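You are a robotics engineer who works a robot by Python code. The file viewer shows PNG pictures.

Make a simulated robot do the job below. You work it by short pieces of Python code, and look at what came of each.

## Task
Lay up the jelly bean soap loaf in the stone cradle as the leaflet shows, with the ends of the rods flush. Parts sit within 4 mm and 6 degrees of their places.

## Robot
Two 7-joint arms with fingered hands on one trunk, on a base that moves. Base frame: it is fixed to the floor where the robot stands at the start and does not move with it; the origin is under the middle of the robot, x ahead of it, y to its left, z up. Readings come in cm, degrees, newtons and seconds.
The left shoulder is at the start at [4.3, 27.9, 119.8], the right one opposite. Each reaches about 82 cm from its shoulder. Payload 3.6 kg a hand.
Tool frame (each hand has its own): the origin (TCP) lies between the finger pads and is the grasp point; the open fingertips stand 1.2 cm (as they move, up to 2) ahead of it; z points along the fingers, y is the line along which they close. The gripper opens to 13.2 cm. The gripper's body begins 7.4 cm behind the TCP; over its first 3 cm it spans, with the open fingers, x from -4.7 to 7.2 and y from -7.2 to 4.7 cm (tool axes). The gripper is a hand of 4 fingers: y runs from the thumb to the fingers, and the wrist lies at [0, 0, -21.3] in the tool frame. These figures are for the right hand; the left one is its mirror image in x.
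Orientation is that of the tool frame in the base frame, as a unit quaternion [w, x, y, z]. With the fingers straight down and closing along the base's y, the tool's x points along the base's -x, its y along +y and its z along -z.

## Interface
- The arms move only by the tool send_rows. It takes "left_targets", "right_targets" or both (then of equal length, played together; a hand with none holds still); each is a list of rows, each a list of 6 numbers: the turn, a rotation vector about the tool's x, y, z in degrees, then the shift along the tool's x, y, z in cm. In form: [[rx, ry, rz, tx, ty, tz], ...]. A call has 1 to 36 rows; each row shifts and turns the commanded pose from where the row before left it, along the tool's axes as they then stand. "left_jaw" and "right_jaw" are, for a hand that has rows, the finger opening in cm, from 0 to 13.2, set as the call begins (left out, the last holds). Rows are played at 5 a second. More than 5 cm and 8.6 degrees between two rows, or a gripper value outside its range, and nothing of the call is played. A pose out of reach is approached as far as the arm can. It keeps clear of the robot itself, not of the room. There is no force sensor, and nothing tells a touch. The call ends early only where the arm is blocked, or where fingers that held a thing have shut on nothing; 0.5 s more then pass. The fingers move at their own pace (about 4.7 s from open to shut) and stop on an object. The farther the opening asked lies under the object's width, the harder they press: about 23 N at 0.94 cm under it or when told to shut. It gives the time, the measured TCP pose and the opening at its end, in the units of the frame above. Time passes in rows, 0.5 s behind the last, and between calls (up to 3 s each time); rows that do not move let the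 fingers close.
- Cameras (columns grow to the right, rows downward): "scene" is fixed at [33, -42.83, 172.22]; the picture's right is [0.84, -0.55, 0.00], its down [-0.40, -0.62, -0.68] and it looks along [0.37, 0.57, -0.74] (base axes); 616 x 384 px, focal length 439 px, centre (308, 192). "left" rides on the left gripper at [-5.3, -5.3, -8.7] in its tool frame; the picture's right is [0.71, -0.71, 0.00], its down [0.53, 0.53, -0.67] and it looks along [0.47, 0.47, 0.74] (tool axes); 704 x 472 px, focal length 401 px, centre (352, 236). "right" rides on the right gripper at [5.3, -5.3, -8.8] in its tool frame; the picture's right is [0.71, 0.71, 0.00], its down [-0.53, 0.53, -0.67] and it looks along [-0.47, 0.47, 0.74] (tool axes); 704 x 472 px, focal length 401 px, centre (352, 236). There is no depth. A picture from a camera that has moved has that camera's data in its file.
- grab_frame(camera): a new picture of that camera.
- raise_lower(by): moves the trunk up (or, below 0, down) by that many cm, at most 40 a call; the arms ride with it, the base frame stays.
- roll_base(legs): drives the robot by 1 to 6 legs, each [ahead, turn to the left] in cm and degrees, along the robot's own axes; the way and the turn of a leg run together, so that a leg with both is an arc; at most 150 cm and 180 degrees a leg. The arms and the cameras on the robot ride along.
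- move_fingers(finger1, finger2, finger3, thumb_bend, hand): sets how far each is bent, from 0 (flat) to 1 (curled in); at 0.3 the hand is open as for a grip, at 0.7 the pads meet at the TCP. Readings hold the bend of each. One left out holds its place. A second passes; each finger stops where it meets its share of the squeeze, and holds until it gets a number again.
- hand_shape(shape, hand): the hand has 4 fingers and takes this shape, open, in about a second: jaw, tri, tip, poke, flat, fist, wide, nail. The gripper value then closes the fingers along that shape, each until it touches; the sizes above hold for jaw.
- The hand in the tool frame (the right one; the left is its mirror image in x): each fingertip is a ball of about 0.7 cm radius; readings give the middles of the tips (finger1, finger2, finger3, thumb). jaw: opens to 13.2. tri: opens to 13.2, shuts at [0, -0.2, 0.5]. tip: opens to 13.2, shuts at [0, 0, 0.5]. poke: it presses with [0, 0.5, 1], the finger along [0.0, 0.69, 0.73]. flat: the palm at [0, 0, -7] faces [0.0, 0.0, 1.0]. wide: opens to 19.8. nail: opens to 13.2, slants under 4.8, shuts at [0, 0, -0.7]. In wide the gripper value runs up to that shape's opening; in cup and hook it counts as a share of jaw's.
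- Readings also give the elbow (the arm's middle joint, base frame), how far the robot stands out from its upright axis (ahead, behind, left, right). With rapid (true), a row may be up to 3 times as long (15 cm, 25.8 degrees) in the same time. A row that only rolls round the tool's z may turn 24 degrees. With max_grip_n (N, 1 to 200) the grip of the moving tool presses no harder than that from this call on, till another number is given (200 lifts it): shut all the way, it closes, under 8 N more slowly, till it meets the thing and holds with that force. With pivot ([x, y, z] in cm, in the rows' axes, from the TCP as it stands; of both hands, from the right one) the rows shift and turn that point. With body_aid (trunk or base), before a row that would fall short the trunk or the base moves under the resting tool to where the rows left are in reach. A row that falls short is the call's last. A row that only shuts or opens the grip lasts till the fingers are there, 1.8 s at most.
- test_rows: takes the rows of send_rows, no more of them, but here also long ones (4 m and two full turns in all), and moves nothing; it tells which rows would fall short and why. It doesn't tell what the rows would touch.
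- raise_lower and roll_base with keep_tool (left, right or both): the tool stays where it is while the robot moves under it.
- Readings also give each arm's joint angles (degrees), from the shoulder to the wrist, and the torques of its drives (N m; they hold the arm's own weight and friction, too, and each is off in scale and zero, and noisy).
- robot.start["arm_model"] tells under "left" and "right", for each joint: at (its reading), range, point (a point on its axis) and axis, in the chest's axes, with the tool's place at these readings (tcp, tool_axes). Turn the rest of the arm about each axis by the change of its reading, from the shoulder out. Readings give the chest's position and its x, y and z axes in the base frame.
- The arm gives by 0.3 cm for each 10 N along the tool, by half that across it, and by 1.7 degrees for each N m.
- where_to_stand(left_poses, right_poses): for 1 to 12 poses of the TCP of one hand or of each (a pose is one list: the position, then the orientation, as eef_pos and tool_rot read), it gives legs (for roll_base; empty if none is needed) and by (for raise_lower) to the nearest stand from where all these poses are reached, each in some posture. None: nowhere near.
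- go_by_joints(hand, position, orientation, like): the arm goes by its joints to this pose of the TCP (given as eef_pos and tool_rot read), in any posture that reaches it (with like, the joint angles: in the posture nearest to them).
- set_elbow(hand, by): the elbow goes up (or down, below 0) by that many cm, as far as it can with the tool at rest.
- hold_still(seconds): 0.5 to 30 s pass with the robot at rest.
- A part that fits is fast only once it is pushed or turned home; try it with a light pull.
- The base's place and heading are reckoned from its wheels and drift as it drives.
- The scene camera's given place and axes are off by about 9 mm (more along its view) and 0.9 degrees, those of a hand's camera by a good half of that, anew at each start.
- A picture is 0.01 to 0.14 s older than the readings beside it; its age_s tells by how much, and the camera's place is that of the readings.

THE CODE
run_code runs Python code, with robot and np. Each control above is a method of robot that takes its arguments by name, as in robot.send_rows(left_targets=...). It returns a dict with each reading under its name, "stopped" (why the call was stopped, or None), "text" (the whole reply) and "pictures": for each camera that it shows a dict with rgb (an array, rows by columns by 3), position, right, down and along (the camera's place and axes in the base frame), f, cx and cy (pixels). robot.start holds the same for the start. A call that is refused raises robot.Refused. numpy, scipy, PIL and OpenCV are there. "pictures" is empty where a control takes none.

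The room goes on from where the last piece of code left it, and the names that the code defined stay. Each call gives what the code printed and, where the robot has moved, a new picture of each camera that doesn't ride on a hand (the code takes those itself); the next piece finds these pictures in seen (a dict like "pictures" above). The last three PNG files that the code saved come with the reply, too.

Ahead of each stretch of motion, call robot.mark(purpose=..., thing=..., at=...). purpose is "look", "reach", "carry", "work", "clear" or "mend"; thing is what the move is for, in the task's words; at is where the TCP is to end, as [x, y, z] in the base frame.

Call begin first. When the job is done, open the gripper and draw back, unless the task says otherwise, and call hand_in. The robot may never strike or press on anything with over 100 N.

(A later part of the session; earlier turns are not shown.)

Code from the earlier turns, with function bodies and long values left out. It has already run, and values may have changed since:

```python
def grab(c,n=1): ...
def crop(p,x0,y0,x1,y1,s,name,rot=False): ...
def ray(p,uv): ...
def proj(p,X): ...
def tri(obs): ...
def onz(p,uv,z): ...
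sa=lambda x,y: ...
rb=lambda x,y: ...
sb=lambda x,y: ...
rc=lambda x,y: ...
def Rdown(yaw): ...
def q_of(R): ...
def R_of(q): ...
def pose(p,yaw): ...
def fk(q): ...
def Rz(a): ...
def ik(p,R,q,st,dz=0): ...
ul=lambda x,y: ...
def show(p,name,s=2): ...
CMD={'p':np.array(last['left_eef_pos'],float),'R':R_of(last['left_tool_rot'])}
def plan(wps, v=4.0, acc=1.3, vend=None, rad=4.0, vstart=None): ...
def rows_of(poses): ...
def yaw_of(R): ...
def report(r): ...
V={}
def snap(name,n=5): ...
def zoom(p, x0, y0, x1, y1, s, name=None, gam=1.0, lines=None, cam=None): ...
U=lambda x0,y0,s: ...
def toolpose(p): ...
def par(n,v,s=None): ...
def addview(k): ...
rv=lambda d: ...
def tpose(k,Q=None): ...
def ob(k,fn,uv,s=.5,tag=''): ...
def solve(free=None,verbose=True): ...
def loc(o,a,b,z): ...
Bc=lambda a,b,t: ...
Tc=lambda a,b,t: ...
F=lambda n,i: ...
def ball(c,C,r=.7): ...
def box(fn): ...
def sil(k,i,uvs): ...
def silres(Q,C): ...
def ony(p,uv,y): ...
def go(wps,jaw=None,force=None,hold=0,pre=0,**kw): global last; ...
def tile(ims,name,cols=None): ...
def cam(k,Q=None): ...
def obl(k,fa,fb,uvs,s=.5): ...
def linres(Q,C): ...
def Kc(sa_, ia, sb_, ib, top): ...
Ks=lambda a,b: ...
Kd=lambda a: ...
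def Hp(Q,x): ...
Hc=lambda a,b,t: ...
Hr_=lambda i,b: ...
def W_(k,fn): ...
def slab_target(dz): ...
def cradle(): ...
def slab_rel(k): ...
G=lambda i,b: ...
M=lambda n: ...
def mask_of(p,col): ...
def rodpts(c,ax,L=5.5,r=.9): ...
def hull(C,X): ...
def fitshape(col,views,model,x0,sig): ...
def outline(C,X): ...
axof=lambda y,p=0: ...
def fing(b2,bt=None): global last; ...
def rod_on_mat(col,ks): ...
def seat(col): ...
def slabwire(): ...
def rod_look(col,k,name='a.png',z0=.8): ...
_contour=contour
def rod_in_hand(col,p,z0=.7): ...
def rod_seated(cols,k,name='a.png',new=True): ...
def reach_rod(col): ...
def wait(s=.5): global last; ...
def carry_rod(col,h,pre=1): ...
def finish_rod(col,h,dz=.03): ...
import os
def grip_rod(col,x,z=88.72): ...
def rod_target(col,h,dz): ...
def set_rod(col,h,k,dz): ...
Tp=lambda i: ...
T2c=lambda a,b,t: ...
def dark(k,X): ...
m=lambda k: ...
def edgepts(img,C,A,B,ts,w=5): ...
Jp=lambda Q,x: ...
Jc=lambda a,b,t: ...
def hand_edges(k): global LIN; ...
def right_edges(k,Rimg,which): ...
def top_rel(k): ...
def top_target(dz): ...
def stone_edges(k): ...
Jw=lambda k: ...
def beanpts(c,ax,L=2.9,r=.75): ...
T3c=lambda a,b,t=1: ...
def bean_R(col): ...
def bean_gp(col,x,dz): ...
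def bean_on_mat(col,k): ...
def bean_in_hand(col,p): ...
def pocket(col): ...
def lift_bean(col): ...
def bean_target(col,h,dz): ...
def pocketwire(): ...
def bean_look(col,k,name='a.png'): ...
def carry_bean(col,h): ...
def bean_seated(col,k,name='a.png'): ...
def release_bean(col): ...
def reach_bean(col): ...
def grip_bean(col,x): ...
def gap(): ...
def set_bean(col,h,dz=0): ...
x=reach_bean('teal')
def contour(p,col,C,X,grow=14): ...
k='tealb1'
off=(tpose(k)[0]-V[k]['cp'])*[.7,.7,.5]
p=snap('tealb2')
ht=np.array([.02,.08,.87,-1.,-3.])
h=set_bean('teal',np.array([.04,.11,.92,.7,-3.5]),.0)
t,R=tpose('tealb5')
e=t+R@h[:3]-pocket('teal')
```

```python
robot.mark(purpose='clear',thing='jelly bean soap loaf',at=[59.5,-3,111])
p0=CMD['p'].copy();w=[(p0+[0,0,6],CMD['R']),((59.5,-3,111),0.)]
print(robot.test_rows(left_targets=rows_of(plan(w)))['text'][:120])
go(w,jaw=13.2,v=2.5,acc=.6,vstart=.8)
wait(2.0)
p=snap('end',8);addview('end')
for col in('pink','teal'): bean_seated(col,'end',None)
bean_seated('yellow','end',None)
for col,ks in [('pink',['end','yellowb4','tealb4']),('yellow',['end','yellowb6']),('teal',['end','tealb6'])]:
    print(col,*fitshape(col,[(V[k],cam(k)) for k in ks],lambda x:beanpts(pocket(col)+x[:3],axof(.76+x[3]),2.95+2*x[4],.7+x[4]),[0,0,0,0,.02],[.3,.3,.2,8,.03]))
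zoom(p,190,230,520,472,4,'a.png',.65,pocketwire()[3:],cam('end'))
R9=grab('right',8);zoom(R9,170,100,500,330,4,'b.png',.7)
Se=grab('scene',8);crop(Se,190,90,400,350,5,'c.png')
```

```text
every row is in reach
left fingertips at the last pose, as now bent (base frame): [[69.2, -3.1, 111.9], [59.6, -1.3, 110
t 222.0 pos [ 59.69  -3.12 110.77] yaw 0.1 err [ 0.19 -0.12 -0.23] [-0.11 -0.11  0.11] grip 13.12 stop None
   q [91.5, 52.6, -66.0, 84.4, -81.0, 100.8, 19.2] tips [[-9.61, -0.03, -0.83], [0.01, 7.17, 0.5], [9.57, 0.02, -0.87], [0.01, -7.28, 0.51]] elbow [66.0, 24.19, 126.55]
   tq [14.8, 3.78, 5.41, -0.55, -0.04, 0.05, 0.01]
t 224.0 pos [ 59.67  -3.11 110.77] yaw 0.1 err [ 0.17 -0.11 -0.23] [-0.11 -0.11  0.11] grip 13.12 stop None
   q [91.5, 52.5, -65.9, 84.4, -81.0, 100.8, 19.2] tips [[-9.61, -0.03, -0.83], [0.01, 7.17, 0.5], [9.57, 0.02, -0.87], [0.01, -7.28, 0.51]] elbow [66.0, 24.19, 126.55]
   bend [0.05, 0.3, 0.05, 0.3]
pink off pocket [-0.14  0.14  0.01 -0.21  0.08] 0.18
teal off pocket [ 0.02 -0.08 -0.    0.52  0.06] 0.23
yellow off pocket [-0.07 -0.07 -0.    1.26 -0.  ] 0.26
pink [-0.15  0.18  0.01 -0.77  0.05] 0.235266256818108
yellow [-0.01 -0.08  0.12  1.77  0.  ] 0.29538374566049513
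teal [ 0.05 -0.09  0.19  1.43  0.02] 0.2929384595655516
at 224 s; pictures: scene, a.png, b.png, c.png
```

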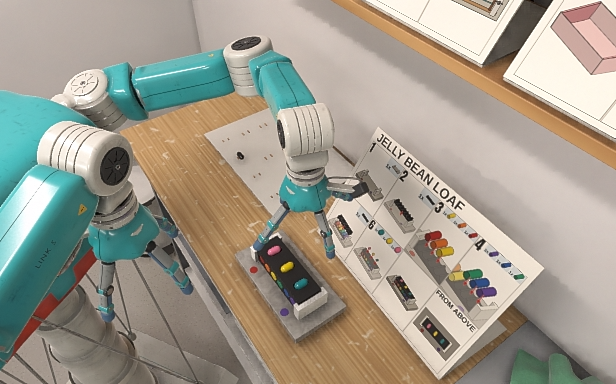

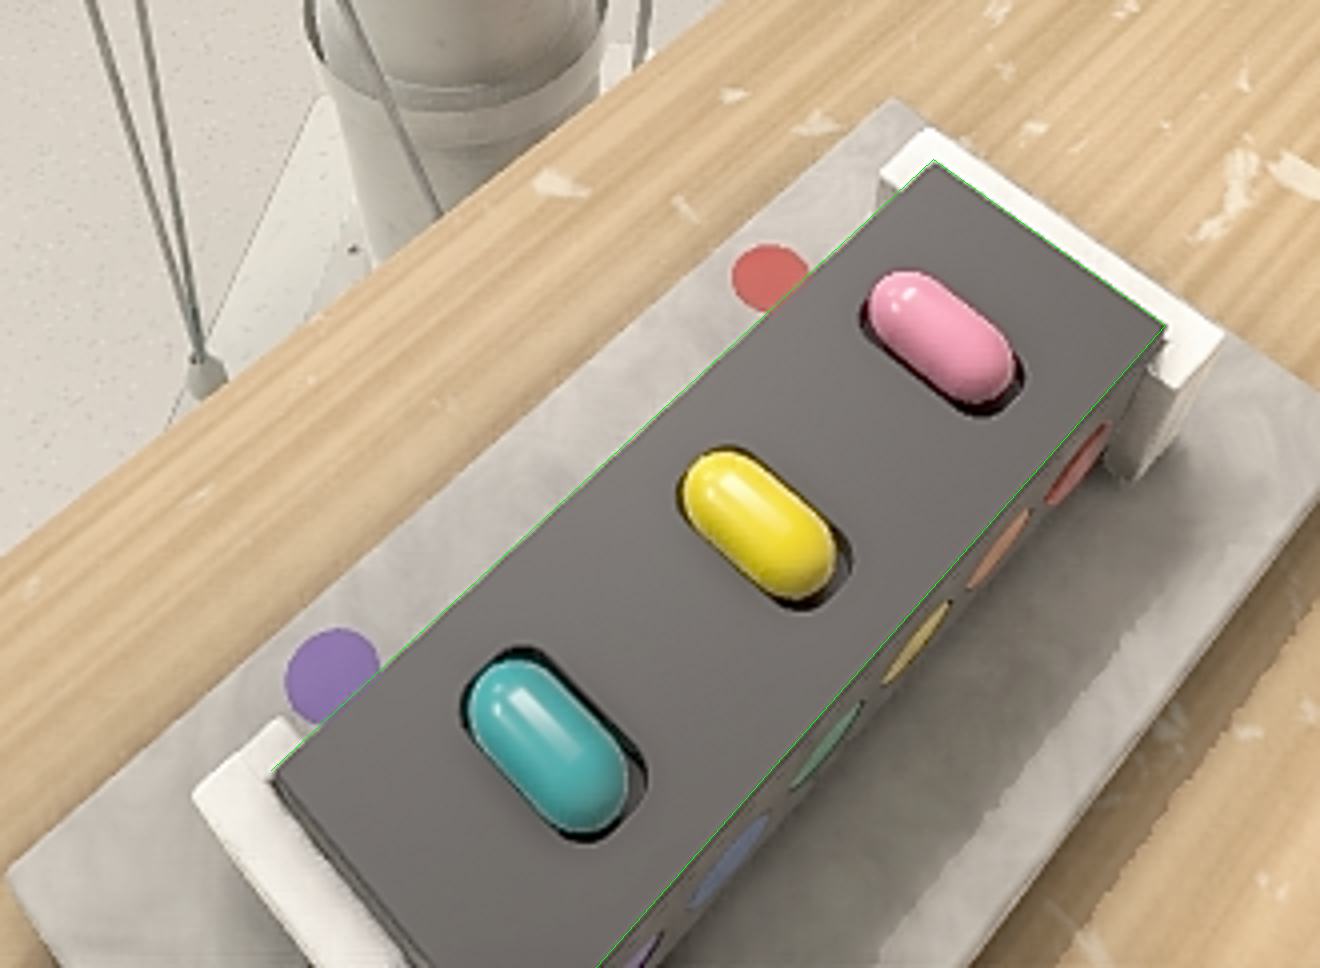

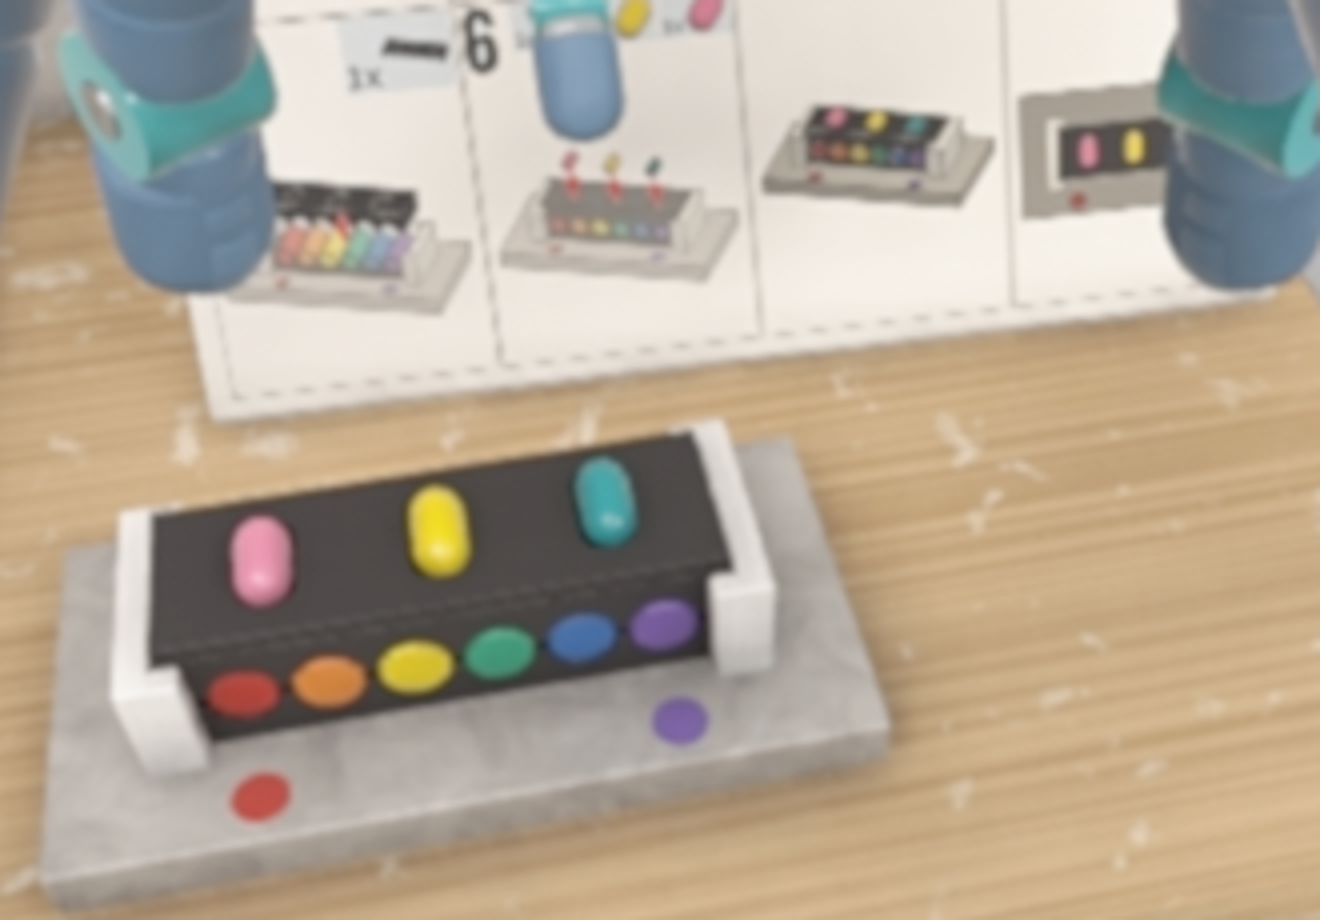

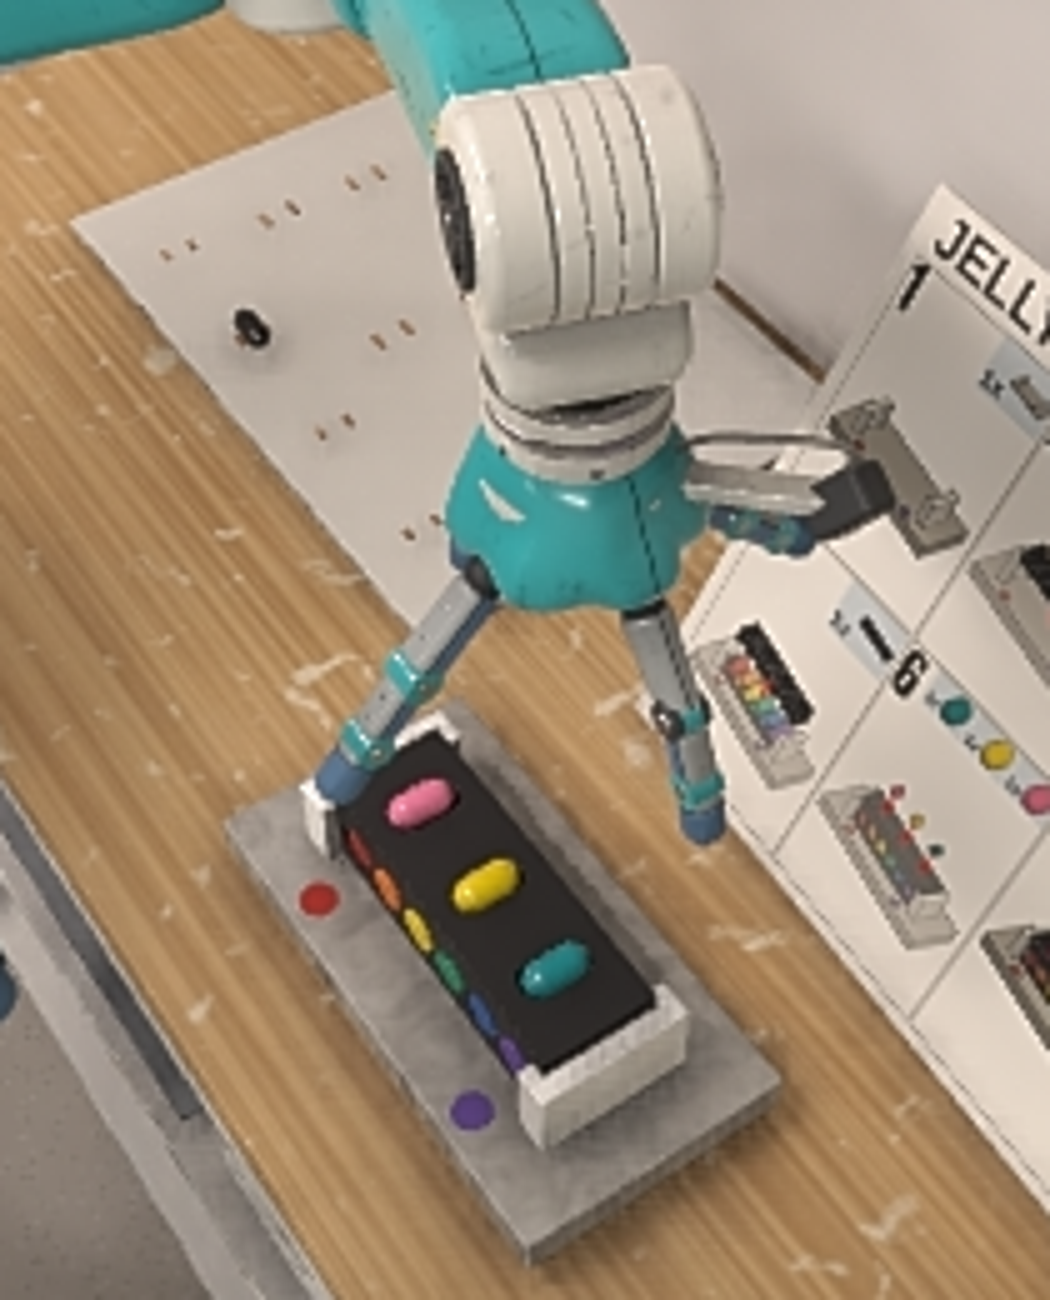

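Request:
hand_in()

```text
Handed in.
```

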